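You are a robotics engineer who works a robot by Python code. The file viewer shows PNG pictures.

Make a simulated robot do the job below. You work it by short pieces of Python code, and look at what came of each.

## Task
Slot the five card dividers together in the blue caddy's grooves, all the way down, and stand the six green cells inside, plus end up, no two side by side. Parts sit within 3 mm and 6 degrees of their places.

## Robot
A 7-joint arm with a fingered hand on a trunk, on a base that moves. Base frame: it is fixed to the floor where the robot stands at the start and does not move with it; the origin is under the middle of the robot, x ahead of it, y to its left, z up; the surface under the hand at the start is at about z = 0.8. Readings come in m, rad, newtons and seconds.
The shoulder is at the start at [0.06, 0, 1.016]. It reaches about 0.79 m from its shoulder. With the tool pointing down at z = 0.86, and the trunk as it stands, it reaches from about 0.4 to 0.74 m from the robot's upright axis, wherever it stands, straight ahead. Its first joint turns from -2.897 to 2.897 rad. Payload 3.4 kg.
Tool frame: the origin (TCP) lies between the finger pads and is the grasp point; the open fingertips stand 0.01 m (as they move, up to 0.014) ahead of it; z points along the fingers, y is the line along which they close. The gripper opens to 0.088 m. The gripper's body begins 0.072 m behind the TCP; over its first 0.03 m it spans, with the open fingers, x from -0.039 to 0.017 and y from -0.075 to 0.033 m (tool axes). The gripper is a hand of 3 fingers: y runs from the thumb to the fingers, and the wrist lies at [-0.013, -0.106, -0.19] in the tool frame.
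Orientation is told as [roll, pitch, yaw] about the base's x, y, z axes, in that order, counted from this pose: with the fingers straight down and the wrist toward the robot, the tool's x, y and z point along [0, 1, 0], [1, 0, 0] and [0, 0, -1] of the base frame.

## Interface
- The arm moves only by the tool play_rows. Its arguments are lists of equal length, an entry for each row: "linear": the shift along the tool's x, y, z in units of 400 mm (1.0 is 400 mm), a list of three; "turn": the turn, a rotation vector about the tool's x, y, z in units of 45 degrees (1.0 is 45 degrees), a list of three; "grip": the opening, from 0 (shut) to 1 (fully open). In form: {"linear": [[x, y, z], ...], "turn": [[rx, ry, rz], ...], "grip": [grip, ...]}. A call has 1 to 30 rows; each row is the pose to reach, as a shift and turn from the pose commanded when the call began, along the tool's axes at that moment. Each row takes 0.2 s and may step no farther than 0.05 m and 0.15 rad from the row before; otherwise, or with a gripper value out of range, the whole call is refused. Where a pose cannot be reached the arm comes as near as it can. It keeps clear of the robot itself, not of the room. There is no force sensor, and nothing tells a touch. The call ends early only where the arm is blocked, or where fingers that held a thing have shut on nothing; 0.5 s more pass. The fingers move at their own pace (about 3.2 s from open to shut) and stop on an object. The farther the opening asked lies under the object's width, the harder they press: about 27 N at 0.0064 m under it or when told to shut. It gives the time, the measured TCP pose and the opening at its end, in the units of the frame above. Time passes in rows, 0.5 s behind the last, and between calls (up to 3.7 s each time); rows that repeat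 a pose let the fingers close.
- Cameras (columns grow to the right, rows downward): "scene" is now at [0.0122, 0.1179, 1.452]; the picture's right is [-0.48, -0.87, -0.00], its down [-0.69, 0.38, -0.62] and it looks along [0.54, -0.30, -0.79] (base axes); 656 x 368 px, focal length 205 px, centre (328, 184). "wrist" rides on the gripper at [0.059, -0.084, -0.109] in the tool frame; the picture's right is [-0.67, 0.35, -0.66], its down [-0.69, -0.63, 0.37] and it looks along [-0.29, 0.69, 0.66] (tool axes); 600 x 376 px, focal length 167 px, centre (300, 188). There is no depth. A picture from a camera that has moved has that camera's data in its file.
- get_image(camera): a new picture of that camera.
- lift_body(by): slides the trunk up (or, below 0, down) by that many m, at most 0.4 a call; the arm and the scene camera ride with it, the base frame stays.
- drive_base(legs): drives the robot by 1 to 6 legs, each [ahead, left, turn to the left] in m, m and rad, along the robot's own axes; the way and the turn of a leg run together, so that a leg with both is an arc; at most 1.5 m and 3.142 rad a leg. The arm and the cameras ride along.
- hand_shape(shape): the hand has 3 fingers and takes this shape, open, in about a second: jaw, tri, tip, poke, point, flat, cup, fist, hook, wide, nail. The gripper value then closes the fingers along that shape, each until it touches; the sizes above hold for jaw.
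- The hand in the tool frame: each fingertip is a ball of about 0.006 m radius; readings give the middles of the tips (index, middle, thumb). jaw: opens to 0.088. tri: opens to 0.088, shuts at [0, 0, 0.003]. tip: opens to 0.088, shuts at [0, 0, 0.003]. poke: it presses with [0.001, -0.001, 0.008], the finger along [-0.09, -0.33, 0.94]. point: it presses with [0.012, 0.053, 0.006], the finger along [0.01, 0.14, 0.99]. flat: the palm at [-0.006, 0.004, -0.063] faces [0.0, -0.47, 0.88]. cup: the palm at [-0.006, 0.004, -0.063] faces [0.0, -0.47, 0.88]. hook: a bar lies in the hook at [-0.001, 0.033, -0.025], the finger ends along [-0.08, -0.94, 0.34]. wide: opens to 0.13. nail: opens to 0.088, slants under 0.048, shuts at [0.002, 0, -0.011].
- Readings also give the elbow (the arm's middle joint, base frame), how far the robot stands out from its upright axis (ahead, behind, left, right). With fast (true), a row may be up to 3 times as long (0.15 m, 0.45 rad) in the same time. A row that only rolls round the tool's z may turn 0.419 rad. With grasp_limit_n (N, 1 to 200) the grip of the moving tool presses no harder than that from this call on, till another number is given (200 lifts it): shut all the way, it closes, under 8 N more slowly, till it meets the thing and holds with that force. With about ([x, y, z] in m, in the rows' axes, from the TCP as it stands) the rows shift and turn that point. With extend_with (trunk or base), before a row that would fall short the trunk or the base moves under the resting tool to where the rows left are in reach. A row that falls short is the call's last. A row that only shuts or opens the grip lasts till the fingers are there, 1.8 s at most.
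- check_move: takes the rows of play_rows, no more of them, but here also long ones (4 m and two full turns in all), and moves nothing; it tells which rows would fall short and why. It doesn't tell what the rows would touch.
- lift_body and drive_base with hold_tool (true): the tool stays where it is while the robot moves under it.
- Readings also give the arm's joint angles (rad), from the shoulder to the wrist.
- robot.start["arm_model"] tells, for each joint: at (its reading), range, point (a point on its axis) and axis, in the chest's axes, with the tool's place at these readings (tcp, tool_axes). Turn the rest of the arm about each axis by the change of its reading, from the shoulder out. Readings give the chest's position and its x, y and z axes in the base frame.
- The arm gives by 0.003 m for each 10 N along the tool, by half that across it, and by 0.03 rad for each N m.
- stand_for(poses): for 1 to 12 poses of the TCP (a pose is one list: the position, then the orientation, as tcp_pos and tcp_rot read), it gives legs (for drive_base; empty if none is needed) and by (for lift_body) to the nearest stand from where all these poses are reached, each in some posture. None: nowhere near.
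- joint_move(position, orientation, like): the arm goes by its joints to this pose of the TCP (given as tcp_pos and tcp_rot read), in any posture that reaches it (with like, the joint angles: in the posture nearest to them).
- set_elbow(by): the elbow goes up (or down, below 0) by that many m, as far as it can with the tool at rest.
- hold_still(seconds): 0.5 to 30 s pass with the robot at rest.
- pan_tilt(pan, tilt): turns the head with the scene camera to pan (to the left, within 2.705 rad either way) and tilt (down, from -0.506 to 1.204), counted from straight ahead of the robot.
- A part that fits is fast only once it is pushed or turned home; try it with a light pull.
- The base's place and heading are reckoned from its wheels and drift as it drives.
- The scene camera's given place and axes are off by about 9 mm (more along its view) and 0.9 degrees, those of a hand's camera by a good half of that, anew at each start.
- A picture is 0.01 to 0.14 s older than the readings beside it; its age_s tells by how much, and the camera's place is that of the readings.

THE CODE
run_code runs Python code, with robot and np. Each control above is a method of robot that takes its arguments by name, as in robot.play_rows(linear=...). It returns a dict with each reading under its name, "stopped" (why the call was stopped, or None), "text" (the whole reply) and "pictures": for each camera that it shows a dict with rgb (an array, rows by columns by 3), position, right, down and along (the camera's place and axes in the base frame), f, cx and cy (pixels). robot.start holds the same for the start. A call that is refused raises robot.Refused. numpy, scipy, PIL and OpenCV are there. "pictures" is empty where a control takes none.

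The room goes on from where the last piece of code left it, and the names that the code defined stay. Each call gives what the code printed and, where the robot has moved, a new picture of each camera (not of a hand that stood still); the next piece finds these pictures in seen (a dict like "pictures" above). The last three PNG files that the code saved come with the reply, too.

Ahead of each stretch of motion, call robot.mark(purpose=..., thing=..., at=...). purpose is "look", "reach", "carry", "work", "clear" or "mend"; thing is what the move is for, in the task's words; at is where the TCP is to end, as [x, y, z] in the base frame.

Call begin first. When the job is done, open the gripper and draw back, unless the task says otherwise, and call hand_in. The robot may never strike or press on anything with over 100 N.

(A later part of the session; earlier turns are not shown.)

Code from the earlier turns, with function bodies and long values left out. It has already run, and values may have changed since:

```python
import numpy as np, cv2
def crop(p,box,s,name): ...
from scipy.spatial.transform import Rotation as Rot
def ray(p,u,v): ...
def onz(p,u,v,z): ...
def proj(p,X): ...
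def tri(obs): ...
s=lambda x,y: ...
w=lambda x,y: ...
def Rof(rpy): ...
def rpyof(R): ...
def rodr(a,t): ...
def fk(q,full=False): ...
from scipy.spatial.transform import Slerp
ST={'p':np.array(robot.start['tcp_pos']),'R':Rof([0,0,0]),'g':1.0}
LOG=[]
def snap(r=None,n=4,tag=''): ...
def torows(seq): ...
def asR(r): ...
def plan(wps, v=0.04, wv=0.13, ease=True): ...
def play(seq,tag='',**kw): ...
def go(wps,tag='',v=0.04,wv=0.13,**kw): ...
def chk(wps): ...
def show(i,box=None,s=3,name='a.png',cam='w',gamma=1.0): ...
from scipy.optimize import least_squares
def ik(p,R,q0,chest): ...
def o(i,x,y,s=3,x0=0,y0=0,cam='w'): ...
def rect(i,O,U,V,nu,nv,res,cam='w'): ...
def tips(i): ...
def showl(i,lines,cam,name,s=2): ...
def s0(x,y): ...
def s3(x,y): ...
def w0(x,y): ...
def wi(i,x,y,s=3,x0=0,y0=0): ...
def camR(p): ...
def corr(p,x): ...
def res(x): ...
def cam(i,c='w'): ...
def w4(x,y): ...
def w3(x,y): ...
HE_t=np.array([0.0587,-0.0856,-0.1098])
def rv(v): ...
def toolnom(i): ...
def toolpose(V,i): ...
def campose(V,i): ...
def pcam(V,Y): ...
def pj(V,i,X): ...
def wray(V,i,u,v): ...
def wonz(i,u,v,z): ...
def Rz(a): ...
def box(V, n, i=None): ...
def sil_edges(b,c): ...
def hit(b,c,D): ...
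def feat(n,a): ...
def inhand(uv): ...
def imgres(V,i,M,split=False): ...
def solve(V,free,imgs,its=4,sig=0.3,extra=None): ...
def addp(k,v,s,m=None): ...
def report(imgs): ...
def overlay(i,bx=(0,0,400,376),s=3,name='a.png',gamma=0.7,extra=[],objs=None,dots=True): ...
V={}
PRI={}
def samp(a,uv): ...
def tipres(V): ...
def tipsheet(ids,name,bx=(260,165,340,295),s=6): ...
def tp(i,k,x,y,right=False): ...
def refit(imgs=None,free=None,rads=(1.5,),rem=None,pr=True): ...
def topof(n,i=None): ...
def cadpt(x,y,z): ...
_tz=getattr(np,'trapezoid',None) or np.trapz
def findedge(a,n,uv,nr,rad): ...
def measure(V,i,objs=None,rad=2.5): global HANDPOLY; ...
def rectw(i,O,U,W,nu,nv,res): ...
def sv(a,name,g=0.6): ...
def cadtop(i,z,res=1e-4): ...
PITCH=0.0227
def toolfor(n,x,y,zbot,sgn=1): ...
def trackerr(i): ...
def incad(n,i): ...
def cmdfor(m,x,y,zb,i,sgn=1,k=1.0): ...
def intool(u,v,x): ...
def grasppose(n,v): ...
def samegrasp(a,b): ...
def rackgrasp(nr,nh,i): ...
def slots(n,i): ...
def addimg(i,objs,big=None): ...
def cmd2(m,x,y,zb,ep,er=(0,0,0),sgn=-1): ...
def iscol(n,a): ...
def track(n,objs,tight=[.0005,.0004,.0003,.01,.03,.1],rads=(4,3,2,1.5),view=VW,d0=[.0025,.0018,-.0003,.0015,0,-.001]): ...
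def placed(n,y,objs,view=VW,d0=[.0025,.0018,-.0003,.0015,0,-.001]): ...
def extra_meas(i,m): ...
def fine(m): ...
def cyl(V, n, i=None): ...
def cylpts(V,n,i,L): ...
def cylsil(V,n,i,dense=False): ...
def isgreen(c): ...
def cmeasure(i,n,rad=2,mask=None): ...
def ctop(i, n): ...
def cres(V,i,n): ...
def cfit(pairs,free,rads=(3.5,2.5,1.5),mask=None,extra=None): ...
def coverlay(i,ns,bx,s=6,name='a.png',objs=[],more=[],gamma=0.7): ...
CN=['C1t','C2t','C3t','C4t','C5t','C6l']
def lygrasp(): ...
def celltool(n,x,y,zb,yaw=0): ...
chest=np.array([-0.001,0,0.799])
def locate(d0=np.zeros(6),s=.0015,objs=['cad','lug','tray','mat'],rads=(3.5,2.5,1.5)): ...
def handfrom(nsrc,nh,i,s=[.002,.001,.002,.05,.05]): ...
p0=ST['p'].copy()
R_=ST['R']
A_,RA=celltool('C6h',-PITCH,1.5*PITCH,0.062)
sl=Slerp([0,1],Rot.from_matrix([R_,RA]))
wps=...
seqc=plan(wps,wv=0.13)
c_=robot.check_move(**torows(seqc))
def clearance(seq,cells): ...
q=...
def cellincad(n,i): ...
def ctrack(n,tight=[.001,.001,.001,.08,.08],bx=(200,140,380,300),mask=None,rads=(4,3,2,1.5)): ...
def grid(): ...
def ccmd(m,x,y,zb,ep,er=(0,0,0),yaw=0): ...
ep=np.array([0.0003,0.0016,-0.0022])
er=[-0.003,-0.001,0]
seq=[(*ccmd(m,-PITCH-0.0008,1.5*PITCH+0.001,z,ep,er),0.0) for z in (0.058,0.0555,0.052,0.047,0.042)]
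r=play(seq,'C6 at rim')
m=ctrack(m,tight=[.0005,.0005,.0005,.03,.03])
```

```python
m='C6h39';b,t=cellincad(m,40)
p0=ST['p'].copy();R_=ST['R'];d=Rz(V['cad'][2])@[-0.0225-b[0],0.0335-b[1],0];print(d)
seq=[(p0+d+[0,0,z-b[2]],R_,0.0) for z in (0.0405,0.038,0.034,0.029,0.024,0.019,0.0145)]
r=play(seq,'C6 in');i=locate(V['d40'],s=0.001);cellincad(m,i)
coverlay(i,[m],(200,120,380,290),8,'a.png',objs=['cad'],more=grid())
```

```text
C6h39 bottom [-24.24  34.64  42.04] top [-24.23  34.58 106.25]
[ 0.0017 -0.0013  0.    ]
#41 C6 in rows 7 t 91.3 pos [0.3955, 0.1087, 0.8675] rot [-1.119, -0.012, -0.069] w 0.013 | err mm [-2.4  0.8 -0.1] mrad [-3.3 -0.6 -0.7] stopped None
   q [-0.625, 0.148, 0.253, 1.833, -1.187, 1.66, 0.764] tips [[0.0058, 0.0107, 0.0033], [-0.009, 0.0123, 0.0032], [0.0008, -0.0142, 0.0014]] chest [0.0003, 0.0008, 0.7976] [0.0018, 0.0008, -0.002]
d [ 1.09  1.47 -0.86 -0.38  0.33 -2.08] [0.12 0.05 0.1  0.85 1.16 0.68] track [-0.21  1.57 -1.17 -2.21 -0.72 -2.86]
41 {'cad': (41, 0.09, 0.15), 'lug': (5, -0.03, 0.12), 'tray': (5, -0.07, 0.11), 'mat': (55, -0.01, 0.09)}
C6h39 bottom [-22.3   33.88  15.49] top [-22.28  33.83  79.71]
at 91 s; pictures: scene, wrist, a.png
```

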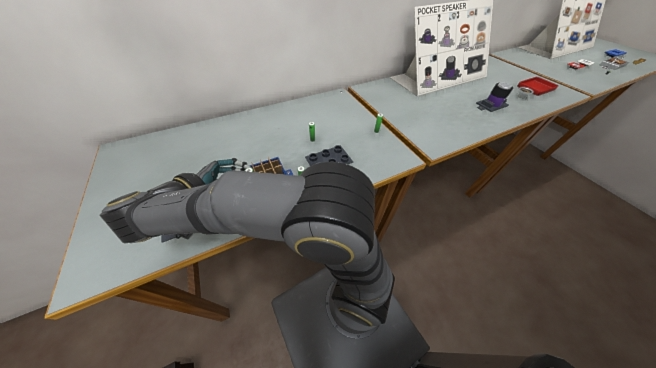

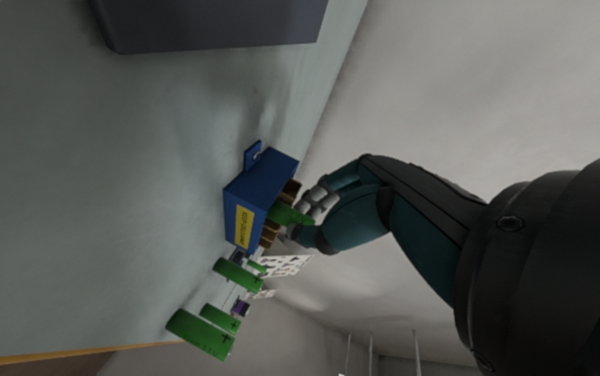

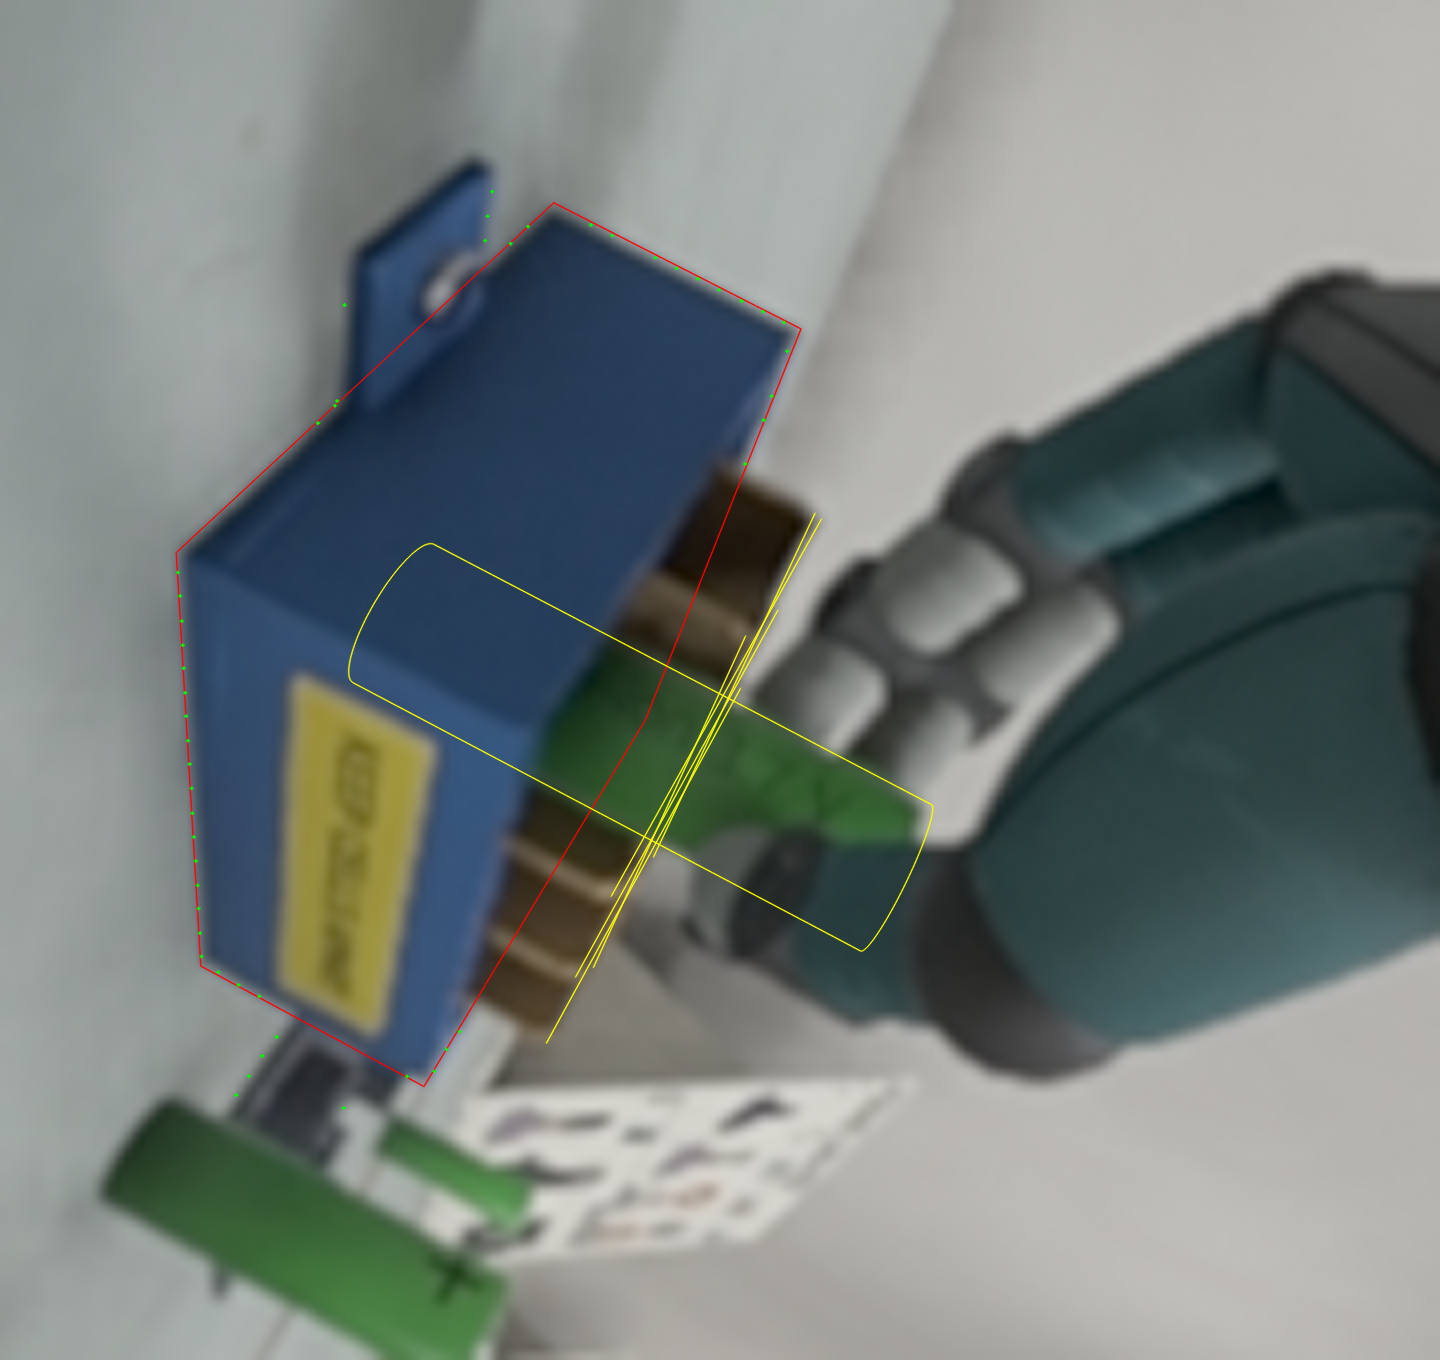

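```python
cy=V['cad'][2];OPEN=0.34
def stgrasp(n,yaw=None):
    T,_=cyl(V,n);RG=Rof([0,0,cy if yaw is None else yaw]);return T-RG@[-0.0015,-0.0003,-0.0055],RG
p0=ST['p'].copy();R_=ST['R']
robot.mark(purpose='clear',thing='lying green cell',at=(p0+[0,0,0.03]).tolist())
r=play([(p0,R_,OPEN),(p0+[0,0,0.006],R_,OPEN),(p0+[0,0,0.016],R_,OPEN),(p0+[0,0,0.028],R_,OPEN)],'C6 released');i=locate(V['d41'],s=0.001)
addp('C6c',[-PITCH,1.5*PITCH,0.0684,0,0],[.001,.001,.005,.02,.02]);coverlay(i,['C6c'],(200,120,380,290),6,'b.png',objs=['cad'],more=grid())
G,RG=stgrasp('C1t')
seq=plan([(G+[0.006,0.02,0.05],RG,None),(G+[0,0,0.024],RG,None,0.014)],wv=0.14);print(clearance(seq,CN[:5]))
robot.mark(purpose='reach',thing='second green cell',at=G.tolist())
r=play(seq,'above C1');i=locate()
addp('C1t2',V['C1t'],[.002,.002]);cfit([(i,'C1t2')],['C1t2']);coverlay(i,['C1t','C6c'],(120,100,380,300),6,'a.png',objs=['cad'],more=grid())
```

```text
#42 C6 released rows 4 t 93.7 pos [0.3978, 0.108, 0.8954] rot [-1.117, -0.012, -0.069] w 0.0301 | err mm [-0.1  0.1 -0.2] mrad [-1.3 -0.7 -0.7] stopped None
   q [-0.623, 0.12, 0.253, 1.773, -1.189, 1.686, 0.684] tips [[0.0052, 0.0207, 0.0043], [-0.0097, 0.02, 0.0029], [-0.0002, -0.022, 0.0025]] chest [0.0003, 0.0008, 0.7976] [0.0018, 0.0008, -0.002]
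d [ 0.37  0.83 -1.38 -0.42  0.51 -1.36] [0.12 0.06 0.11 0.88 1.22 0.54] track [ 0.31  1.04 -2.09 -1.05 -0.38 -2.66]
42 {'cad': (44, 0.09, 0.14), 'lug': (4, 0.09, 0.19), 'tray': (7, -0.22, 0.32), 'mat': (67, 0.01, 0.13)}
{'C1t': np.float64(0.022), 'C2t': np.float64(0.044), 'C3t': np.float64(0.098), 'C4t': np.float64(0.148), 'C5t': np.float64(0.303)}
#43 above C1 rows 11 t 96.4 pos [0.354, -0.01, 0.8821] rot [0.0, 0.001, -0.073] w 0.0301 | err mm [-0.6 -0.1 -0. ] mrad [0.1 1.  3.1] stopped None
   q [-0.548, -0.684, -0.363, 2.162, -0.452, 1.021, 0.38] tips [[0.0052, 0.0207, 0.0043], [-0.0097, 0.02, 0.0029], [-0.0002, -0.022, 0.0025]] chest [-0.0009, 0.0009, 0.7978] [0.0018, 0.0008, -0.002]
d [ 0.04  0.32 -0.16 -0.76  0.29 -0.44] [0.1  0.1  0.11 0.56 0.75 0.44] track [-0.22  0.24 -0.5   1.17  0.8   1.61]
43 {'cad': (71, 0.0, 0.08), 'lug': (16, 0.17, 0.26), 'tray': (21, 0.01, 0.07), 'mat': (85, 0.02, 0.09)}
C1t2 [357.42 -13.71] [0.28 0.24]
   C1t2 20 0.7
at 96 s; pictures: scene, wrist, b.png, a.png
```

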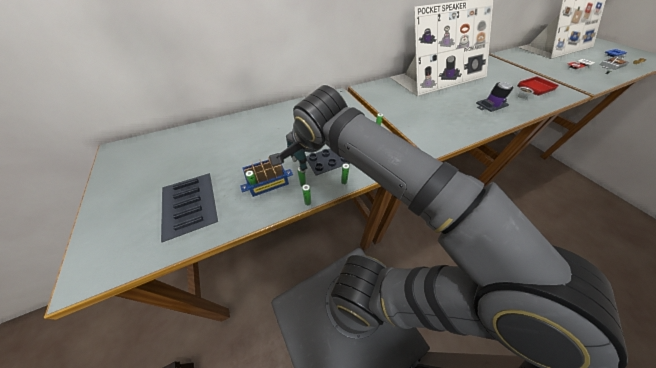

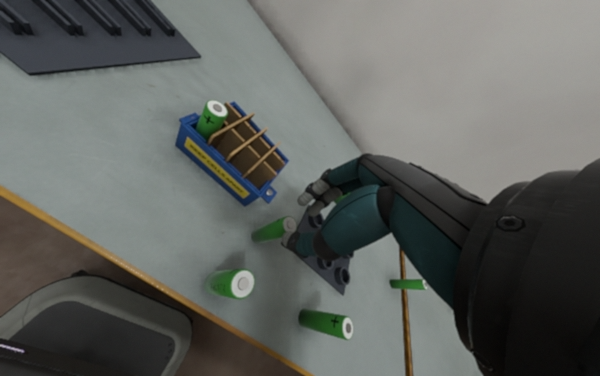

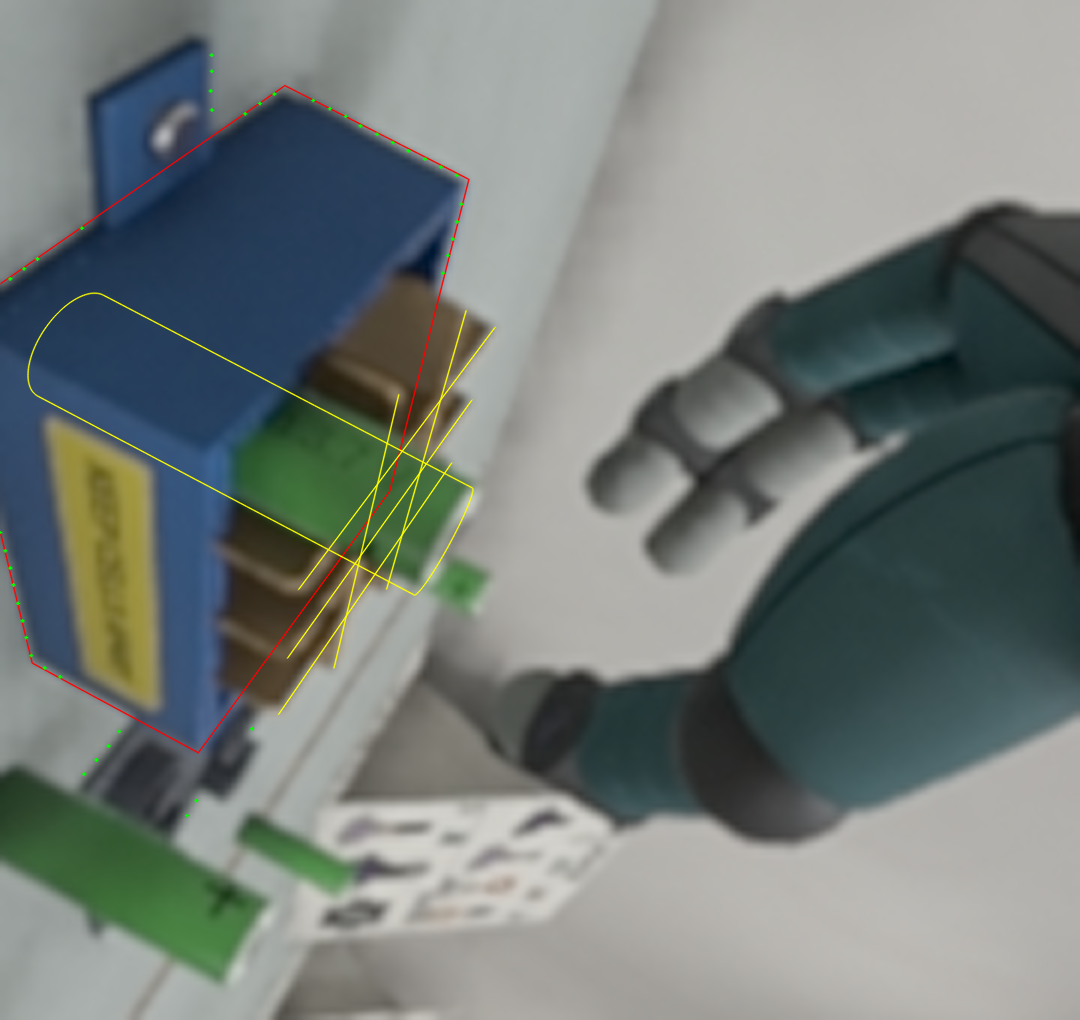

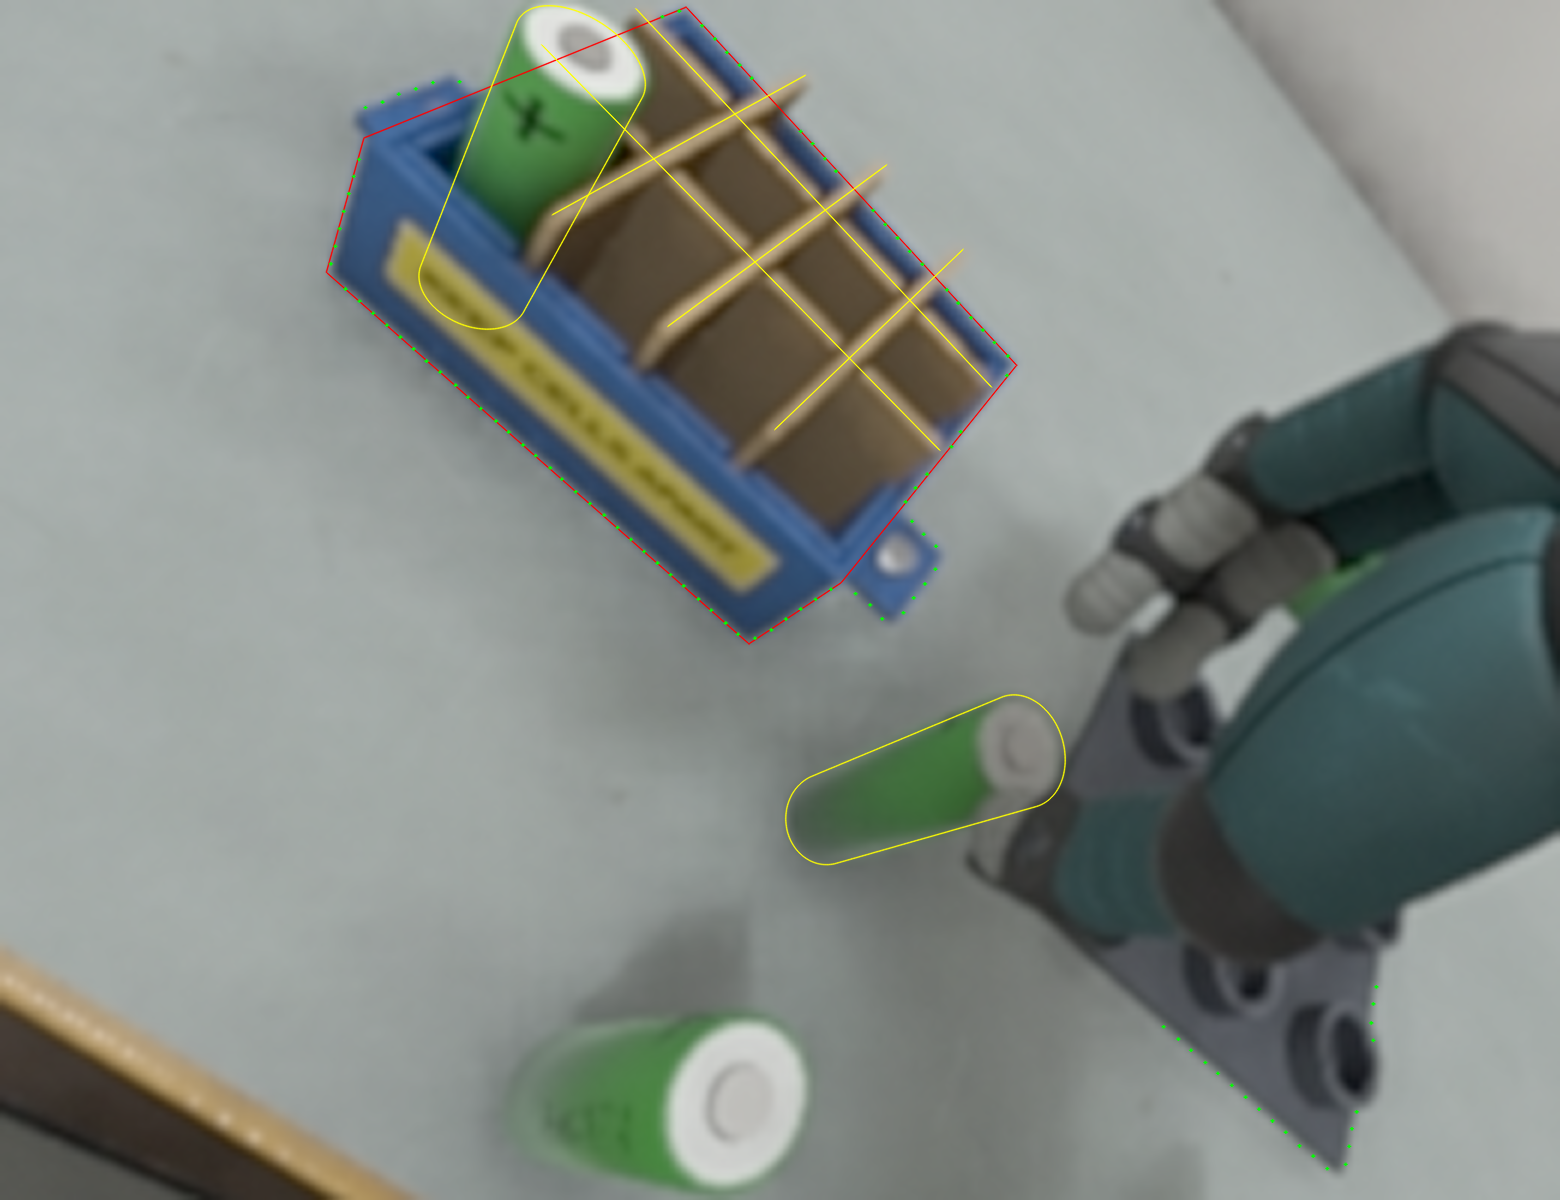

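```python
cfit([(j,n) for j in (39,40,41,43) for n in ('C2t','C3t')],['C2t','C3t'],rads=(2,1.5))
G,RG=stgrasp('C1t');Gc=G+[0.0002,-0.0002,0.0005]
seq=plan([(Gc,RG,None)],v=0.008);seq.append((Gc,RG,0.0))
r=play(seq,'grasp C1',grasp_limit_n=10);i=locate(V['d43'],s=0.0008)
handfrom('C1t','C1h',i,[.001,.001,.0003,.03,.03])
coverlay(i,['C1h'],(240,170,350,270),12,'a.png');tipsheet([i],'b.png',(270,180,340,260),12)
```

```text
C2t [294.48   4.16] [0.02 0.07]
C3t [ 305.58 -113.79] [0.04 0.12]
   C2t 184 0.2
   C3t 142 0.24
#44 grasp C1 rows 4 t 99.6 pos [0.353, -0.0104, 0.8587] rot [0.0, -0.001, -0.073] w 0.0118 | err mm [-1.8 -0.3  0.1] mrad [-0.1 -1.   3.1] stopped None
   q [-0.634, -0.726, -0.426, 2.246, -0.548, 0.983, 0.461] tips [[0.0054, 0.0093, 0.003], [-0.0093, 0.0091, 0.0029], [0.0001, -0.0151, 0.0019]] chest [-0.0009, 0.0009, 0.7982] [0.0018, 0.0008, -0.002]
d [ 0.67 -0.18 -0.11 -0.3   0.28 -1.61] [0.08 0.09 0.1  0.48 0.79 0.46] track [-0.94 -0.3  -0.5   0.91  0.39  1.53]
44 {'cad': (78, 0.0, 0.08), 'lug': (12, 0.11, 0.33), 'tray': (31, -0.03, 0.09), 'mat': (58, 0.01, 0.11)}
before [ 0.4  -0.94  5.5  -0.88 -0.46]
at 100 s; pictures: scene, wrist, a.png, b.png
```

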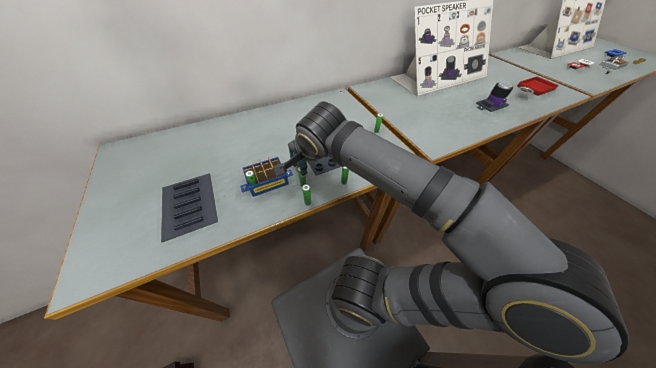

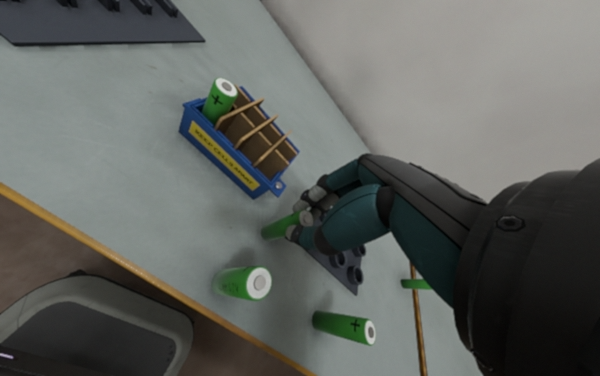

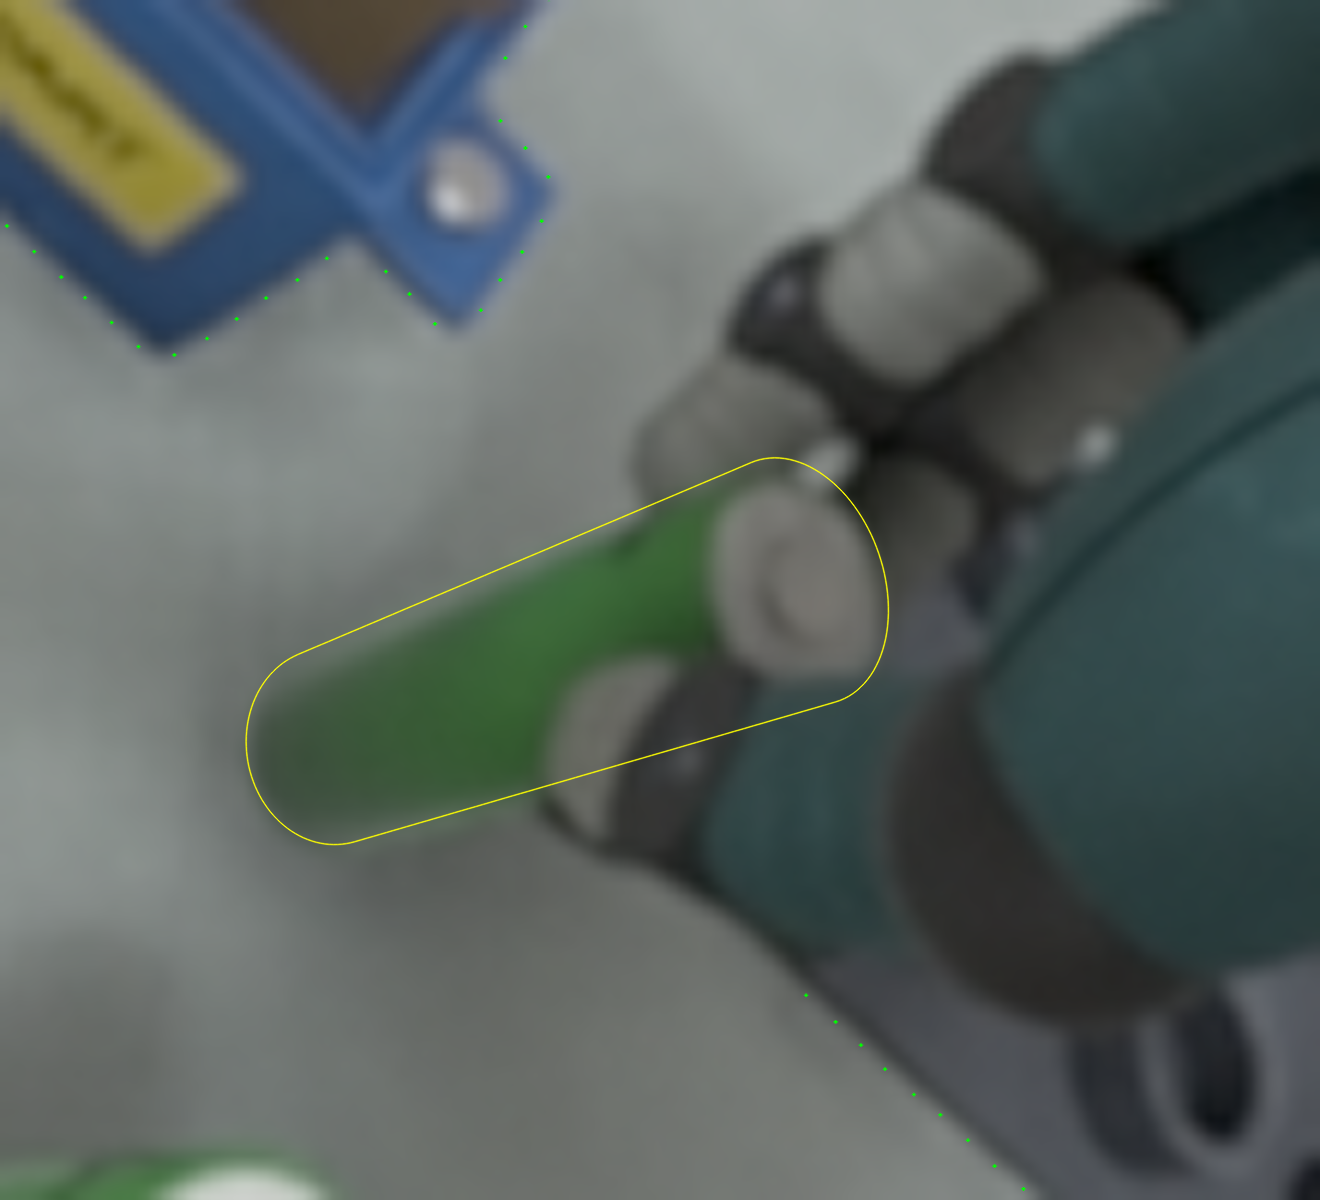

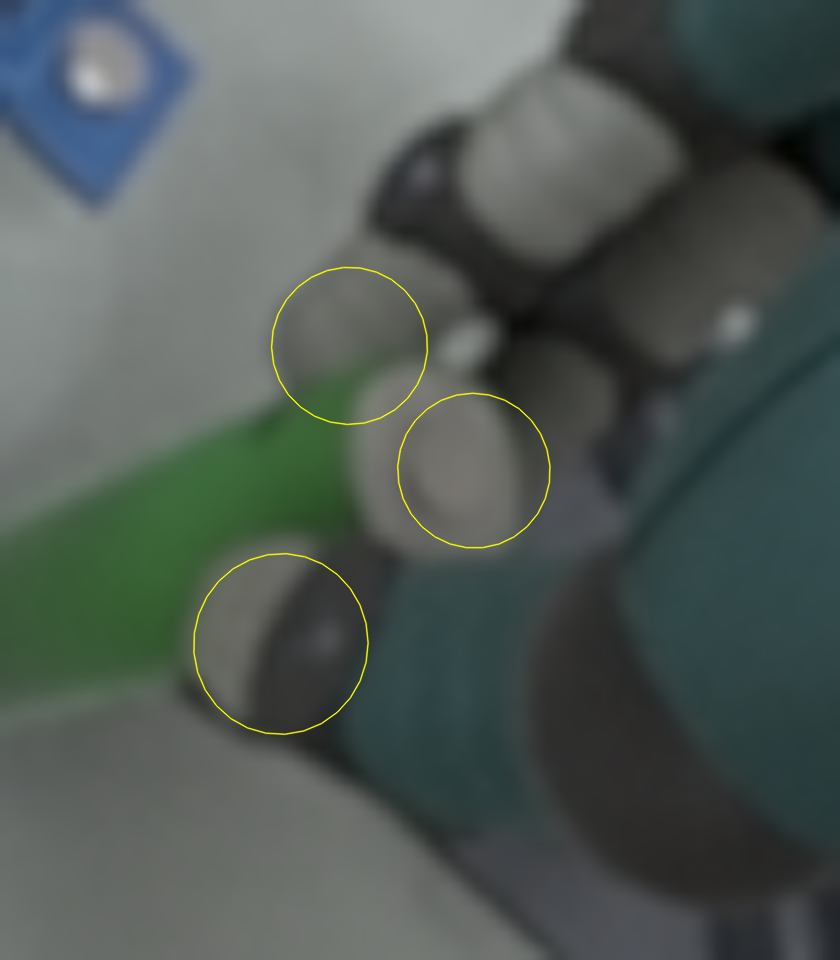

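```python
V['C1h'][:2]=[-0.0007,-0.0015]
p0=ST['p'].copy();X,Y=-PITCH,-0.5*PITCH
A_,RA=ccmd('C1h',X,Y,0.059,[-0.0003,0,-0.0005])
robot.mark(purpose='carry',thing='second green cell',at=celltool('C1h',X,Y,0.004)[0].tolist())
r=go([(p0+[0,0,0.02],None,None,0.010),(p0+[0.005,0.01,0.06],RA,None,0.022),(A_+[-0.004,-0.008,0.009],None,None,0.025),(A_,None,None,0.008)],'C1 above caddy');i=locate(s=0.0008)
def cmeasure2(i,n,rad=2,mask=None):
    # held cell: any background, edge by colour change from the inside outward
    a=LOG[i]['w']['avg'];c,Rc=campose(V,i);Ls=[];Us=[];Ns=[]
    cu=pj(V,i,cylpts(V,n,i,np.array([[0,0,-.5]])))[0];ss=np.arange(-rad-3,rad+3.01,0.25)
    for kind,L in cylsil(V,n,i):
        if kind in('botv','topv'): continue
        uv=pj(V,i,cylpts(V,n,i,L));s=np.r_[0,np.cumsum(np.linalg.norm(np.diff(uv,axis=0),axis=1))]
        tg=np.gradient(uv,axis=0);tg/=np.linalg.norm(tg,axis=1)[:,None];nr=np.c_[tg[:,1],-tg[:,0]];nr*=np.sign(((uv-cu)*nr).sum(1))[:,None]
        for k in np.unique(np.searchsorted(s,np.arange(1,s[-1]-.5,2.0))):
            u=uv[k]
            if np.linalg.norm(u-[294,233])<12 or (u[0]>294 and u[1]>221): continue
            prof=samp(a,u+ss[:,None]*nr[k]).clip(1,255);lin=(prof/255)**2.2
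            F=prof[:,1]-0.6*prof[:,0]-0.4*prof[:,2]
            g=F[:-4]-F[4:];g[:10]=-1e9;g[-10:]=-1e9;kk=g.argmax()+2
            if kk<=12 or kk>=len(ss)-13 or F[kk-8]-F[kk+8]<7 or F[kk+10]>0.45*F[kk-8]: continue
            f=(lin[:,1]-0.55*lin[:,0]-0.42*lin[:,2])[kk-8:kk+9]
            Ls.append(L[k]);Ns.append(nr[k]);Us.append(u+nr[k]*(ss[kk-8]+_tz(np.clip((f-f[-1])/(f[0]-f[-1]),-.1,1.1),dx=.25)+0.2))
    return (np.array(Ls),np.array(Us),np.array(Ns)) if Ls else None
cmeasure1=cmeasure
def cmeasure(i,n,rad=2,mask=None): return (cmeasure2 if n[2]=='h' else cmeasure1)(i,n,rad,mask)
def ctrack(n,tight=[.0005,.0005,.0003,.05,.05],bx=(225,175,340,280),rads=(3,2,1.5)):
    i=len(LOG)-1;m=n[:3]+str(i);addp(m,V[n],tight);cfit([(i,m)],[m],rads=rads);cellincad(m,i);coverlay(i,[m],bx,11,'a.png',objs=['cad'],more=grid());return m
m=ctrack('C1h');show(i,(225,175,340,280),11,'b.png',gamma=0.6)
```

```text
#45 C1 above caddy rows 8 t 101.7 pos [0.3931, 0.0604, 0.9163] rot [0.0, 0.001, -0.075] w 0.0098 | err mm [-0.7  0.  -1.3] mrad [-0.8  0.6  1.1] stopped None
   q [-0.691, -0.445, -0.304, 1.915, -0.449, 1.086, 0.546] tips [[0.0054, 0.0093, 0.003], [-0.01, 0.0085, 0.0036], [0.0002, -0.0138, 0.0032]] chest [-0.0009, 0.001, 0.7982] [0.0018, 0.0008, -0.002]
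d [ 0.09  0.57  0.73 -0.8   0.72 -0.05] [0.11 0.08 0.08 0.39 0.84 0.25] track [-0.38  1.25 -0.63 -0.64  0.63  1.18]
45 {'cad': (43, 0.02, 0.16), 'lug': (15, -0.11, 0.17), 'tray': (63, 0.02, 0.11), 'mat': (160, 0.0, 0.1)}
C1h45 [-0.47 -1.22  5.56 -7.27 -5.9 ] [0.43 0.29 0.3  5.7  7.98]
   C1h45 35 0.41
C1h45 bottom [-22.33 -10.28  58.93] top [-22.64  -9.83 123.14]
at 102 s; pictures: scene, wrist, a.png, b.png
```

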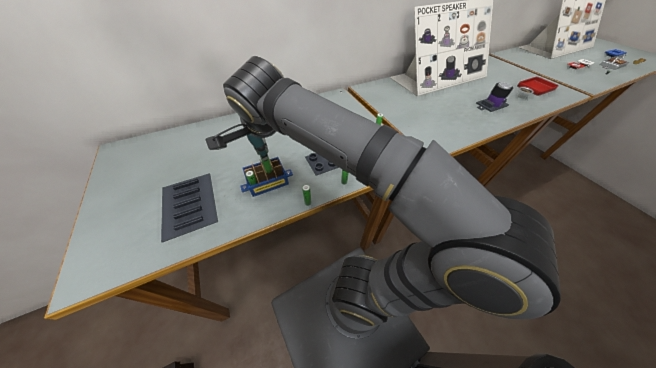

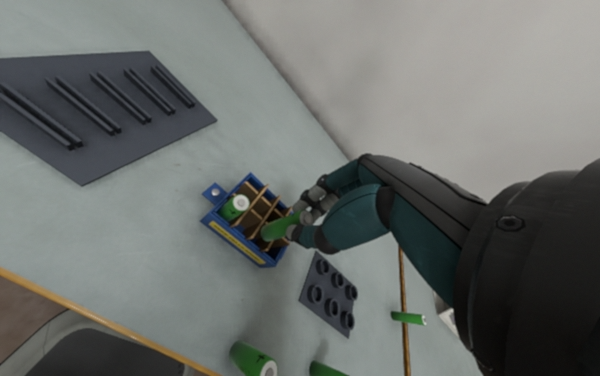

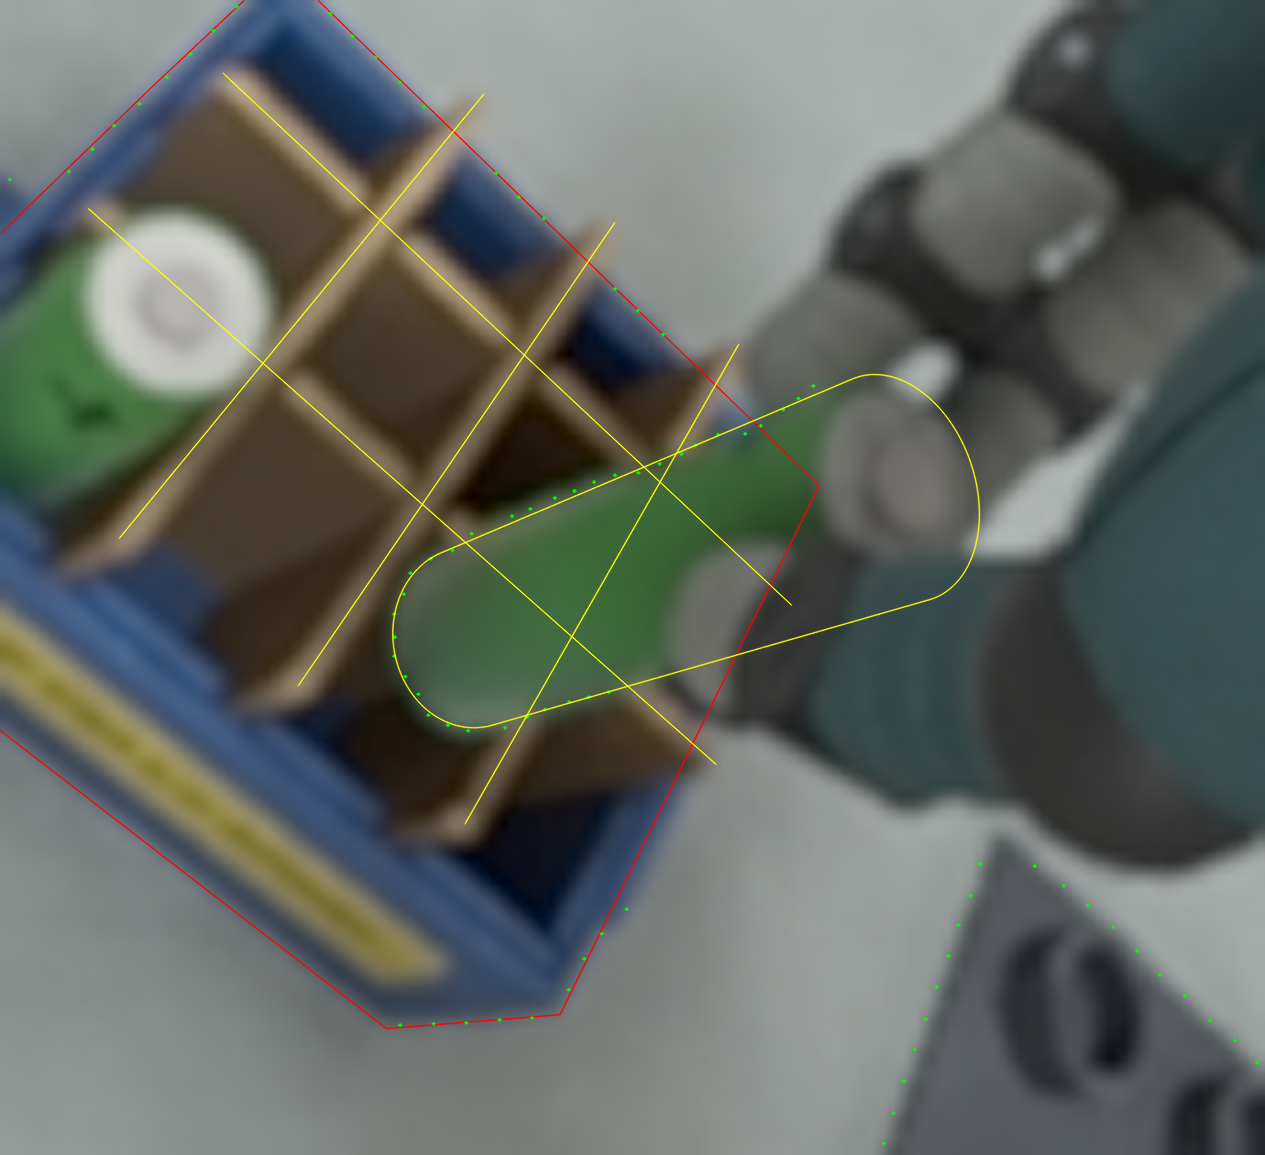

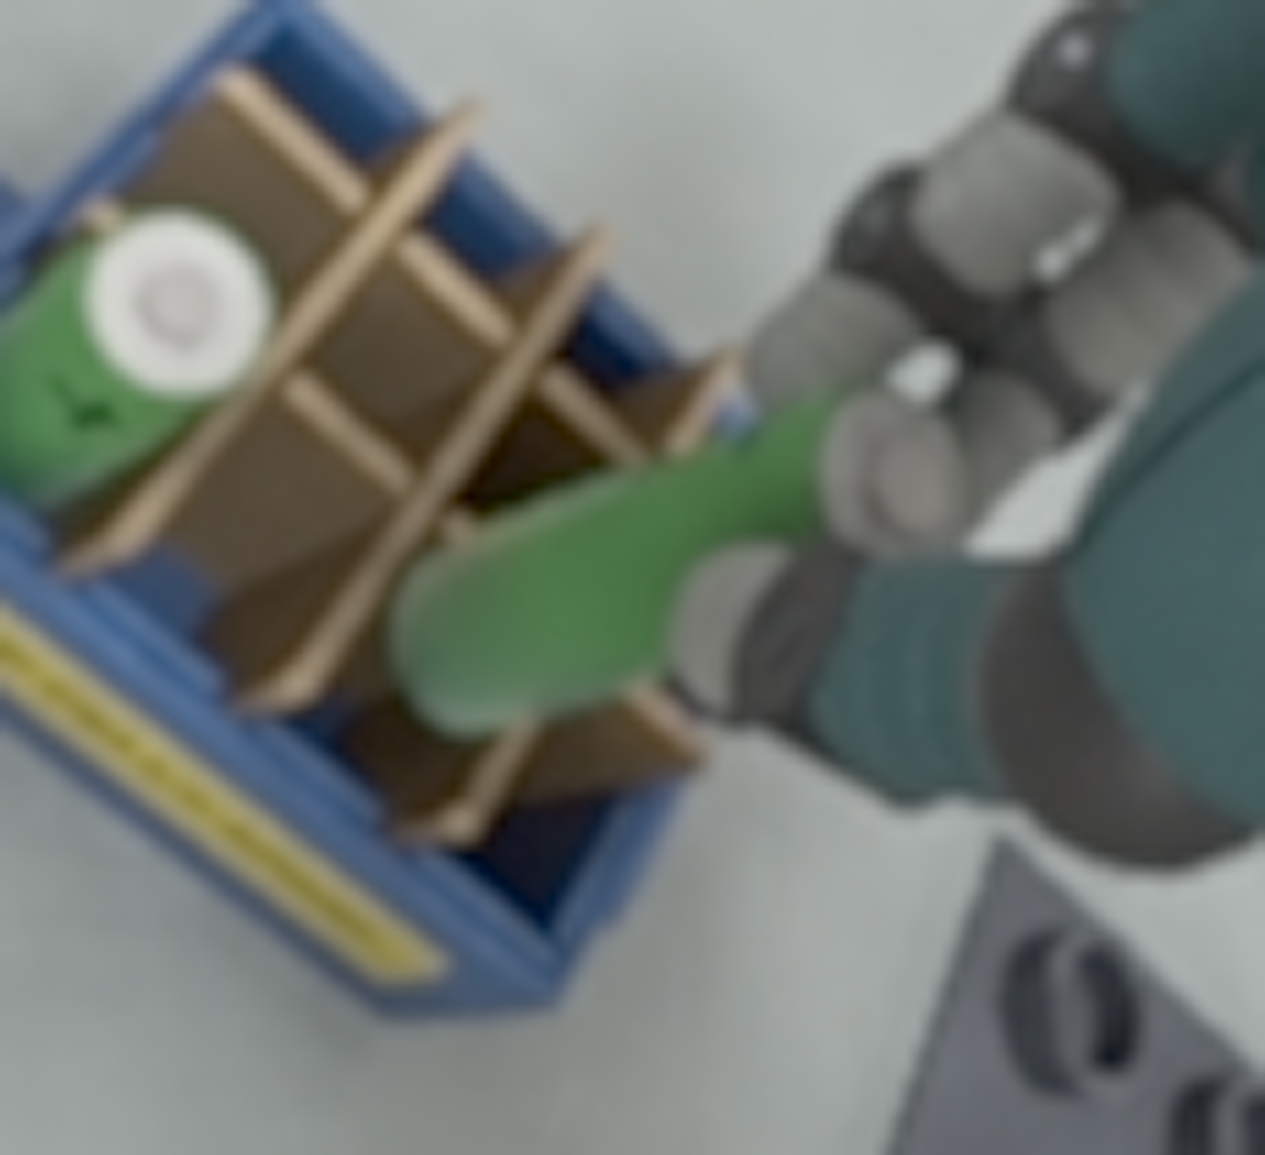

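```python
def insert(m,X,Y,tag,bias=(0,0),k=0.85):
    i=len(LOG)-1;b,t=cellincad(m,i);p0=ST['p'].copy();R_=ST['R'];Rc=Rz(V['cad'][2])
    ax=(t-b)/np.linalg.norm(t-b);w_=Rc@np.cross(ax,[0,0,1]);w_=w_ if np.linalg.norm(w_)>0.02 else 0*w_
    B=cadpt(*b);p1=B+rv(w_)@(p0-B);R1=rv(w_)@R_
    d=Rc@[k*(X+bias[0]-b[0]),k*(Y+bias[1]-b[1]),0]
    r=play([(p1+d+[0,0,z-b[2]],R1,0.0) for z in (0.057,0.054,0.0505,0.0455)],tag+' entering')
    i=locate(V['d%d'%i],s=0.0008,rads=(2.5,1.5));m2=ctrack(m,tight=[.0005,.0005,.002,.05,.05]);b2,t2=cellincad(m2,i)
    if b2[2]>0.048 or abs(b2[0]-X)>2.2e-3 or abs(b2[1]-Y)>2.2e-3: print('CHECK');return m2,False
    p0=ST['p'].copy();mid=(b2+t2)/2;d=Rc@[0.7*(X-b2[0]),0.7*(Y-b2[1]),0];d2=Rc@[0.8*(X-t2[0]),0.8*(Y-t2[1]),0]
    zs=(0.041,0.036,0.028,0.02,0.012,0.007,0.0045)
    r=play([(p0+d+(d2-d)*max(0,j-1)/5+[0,0,z-b2[2]],R1,0.0) for j,z in enumerate(zs)],tag+' down')
    i=locate(V['d%d'%i],s=0.0008,rads=(2.5,1.5));cellincad(m2,i);coverlay(i,[m2],(215,150,365,300),8,'b.png',objs=['cad'],more=grid());return m2,True
m,ok=insert(m,X,Y,'C1',bias=(-0.0003,0.0001))
```

```text
C1h45 bottom [-22.33 -10.28  58.93] top [-22.64  -9.83 123.14]
#46 C1 entering rows 4 t 102.9 pos [0.3917, 0.0595, 0.9033] rot [0.0, 0.001, -0.075] w 0.0098 | err mm [-1.5 -0.1 -0.9] mrad [-0.8  0.6  1.1] stopped None
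   q [-0.721, -0.463, -0.328, 1.965, -0.476, 1.056, 0.572] tips [[0.0054, 0.0093, 0.003], [-0.01, 0.0085, 0.0036], [0.0002, -0.0138, 0.0032]] chest [-0.0009, 0.001, 0.798] [0.0018, 0.0008, -0.002]
d [ 0.01  0.63  0.41 -0.83  0.62 -0.11] [0.09 0.07 0.07 0.37 0.79 0.24] track [-0.49  0.86 -0.02 -0.15  0.66  1.22]
46 {'cad': (61, 0.01, 0.1), 'lug': (15, -0.07, 0.1), 'tray': (61, -0.0, 0.12), 'mat': (161, 0.01, 0.09)}
C1h46 [-0.29 -0.8   7.53 -4.26 13.06] [ 0.43  0.29  1.48 10.62 13.29]
   C1h46 32 0.37
C1h46 bottom [-24.01 -10.87  48.08] top [-23.11 -10.64 112.29]
C1h46 bottom [-24.01 -10.87  48.08] top [-23.11 -10.64 112.29]
CHECK
at 103 s; pictures: scene, wrist, a.png
```

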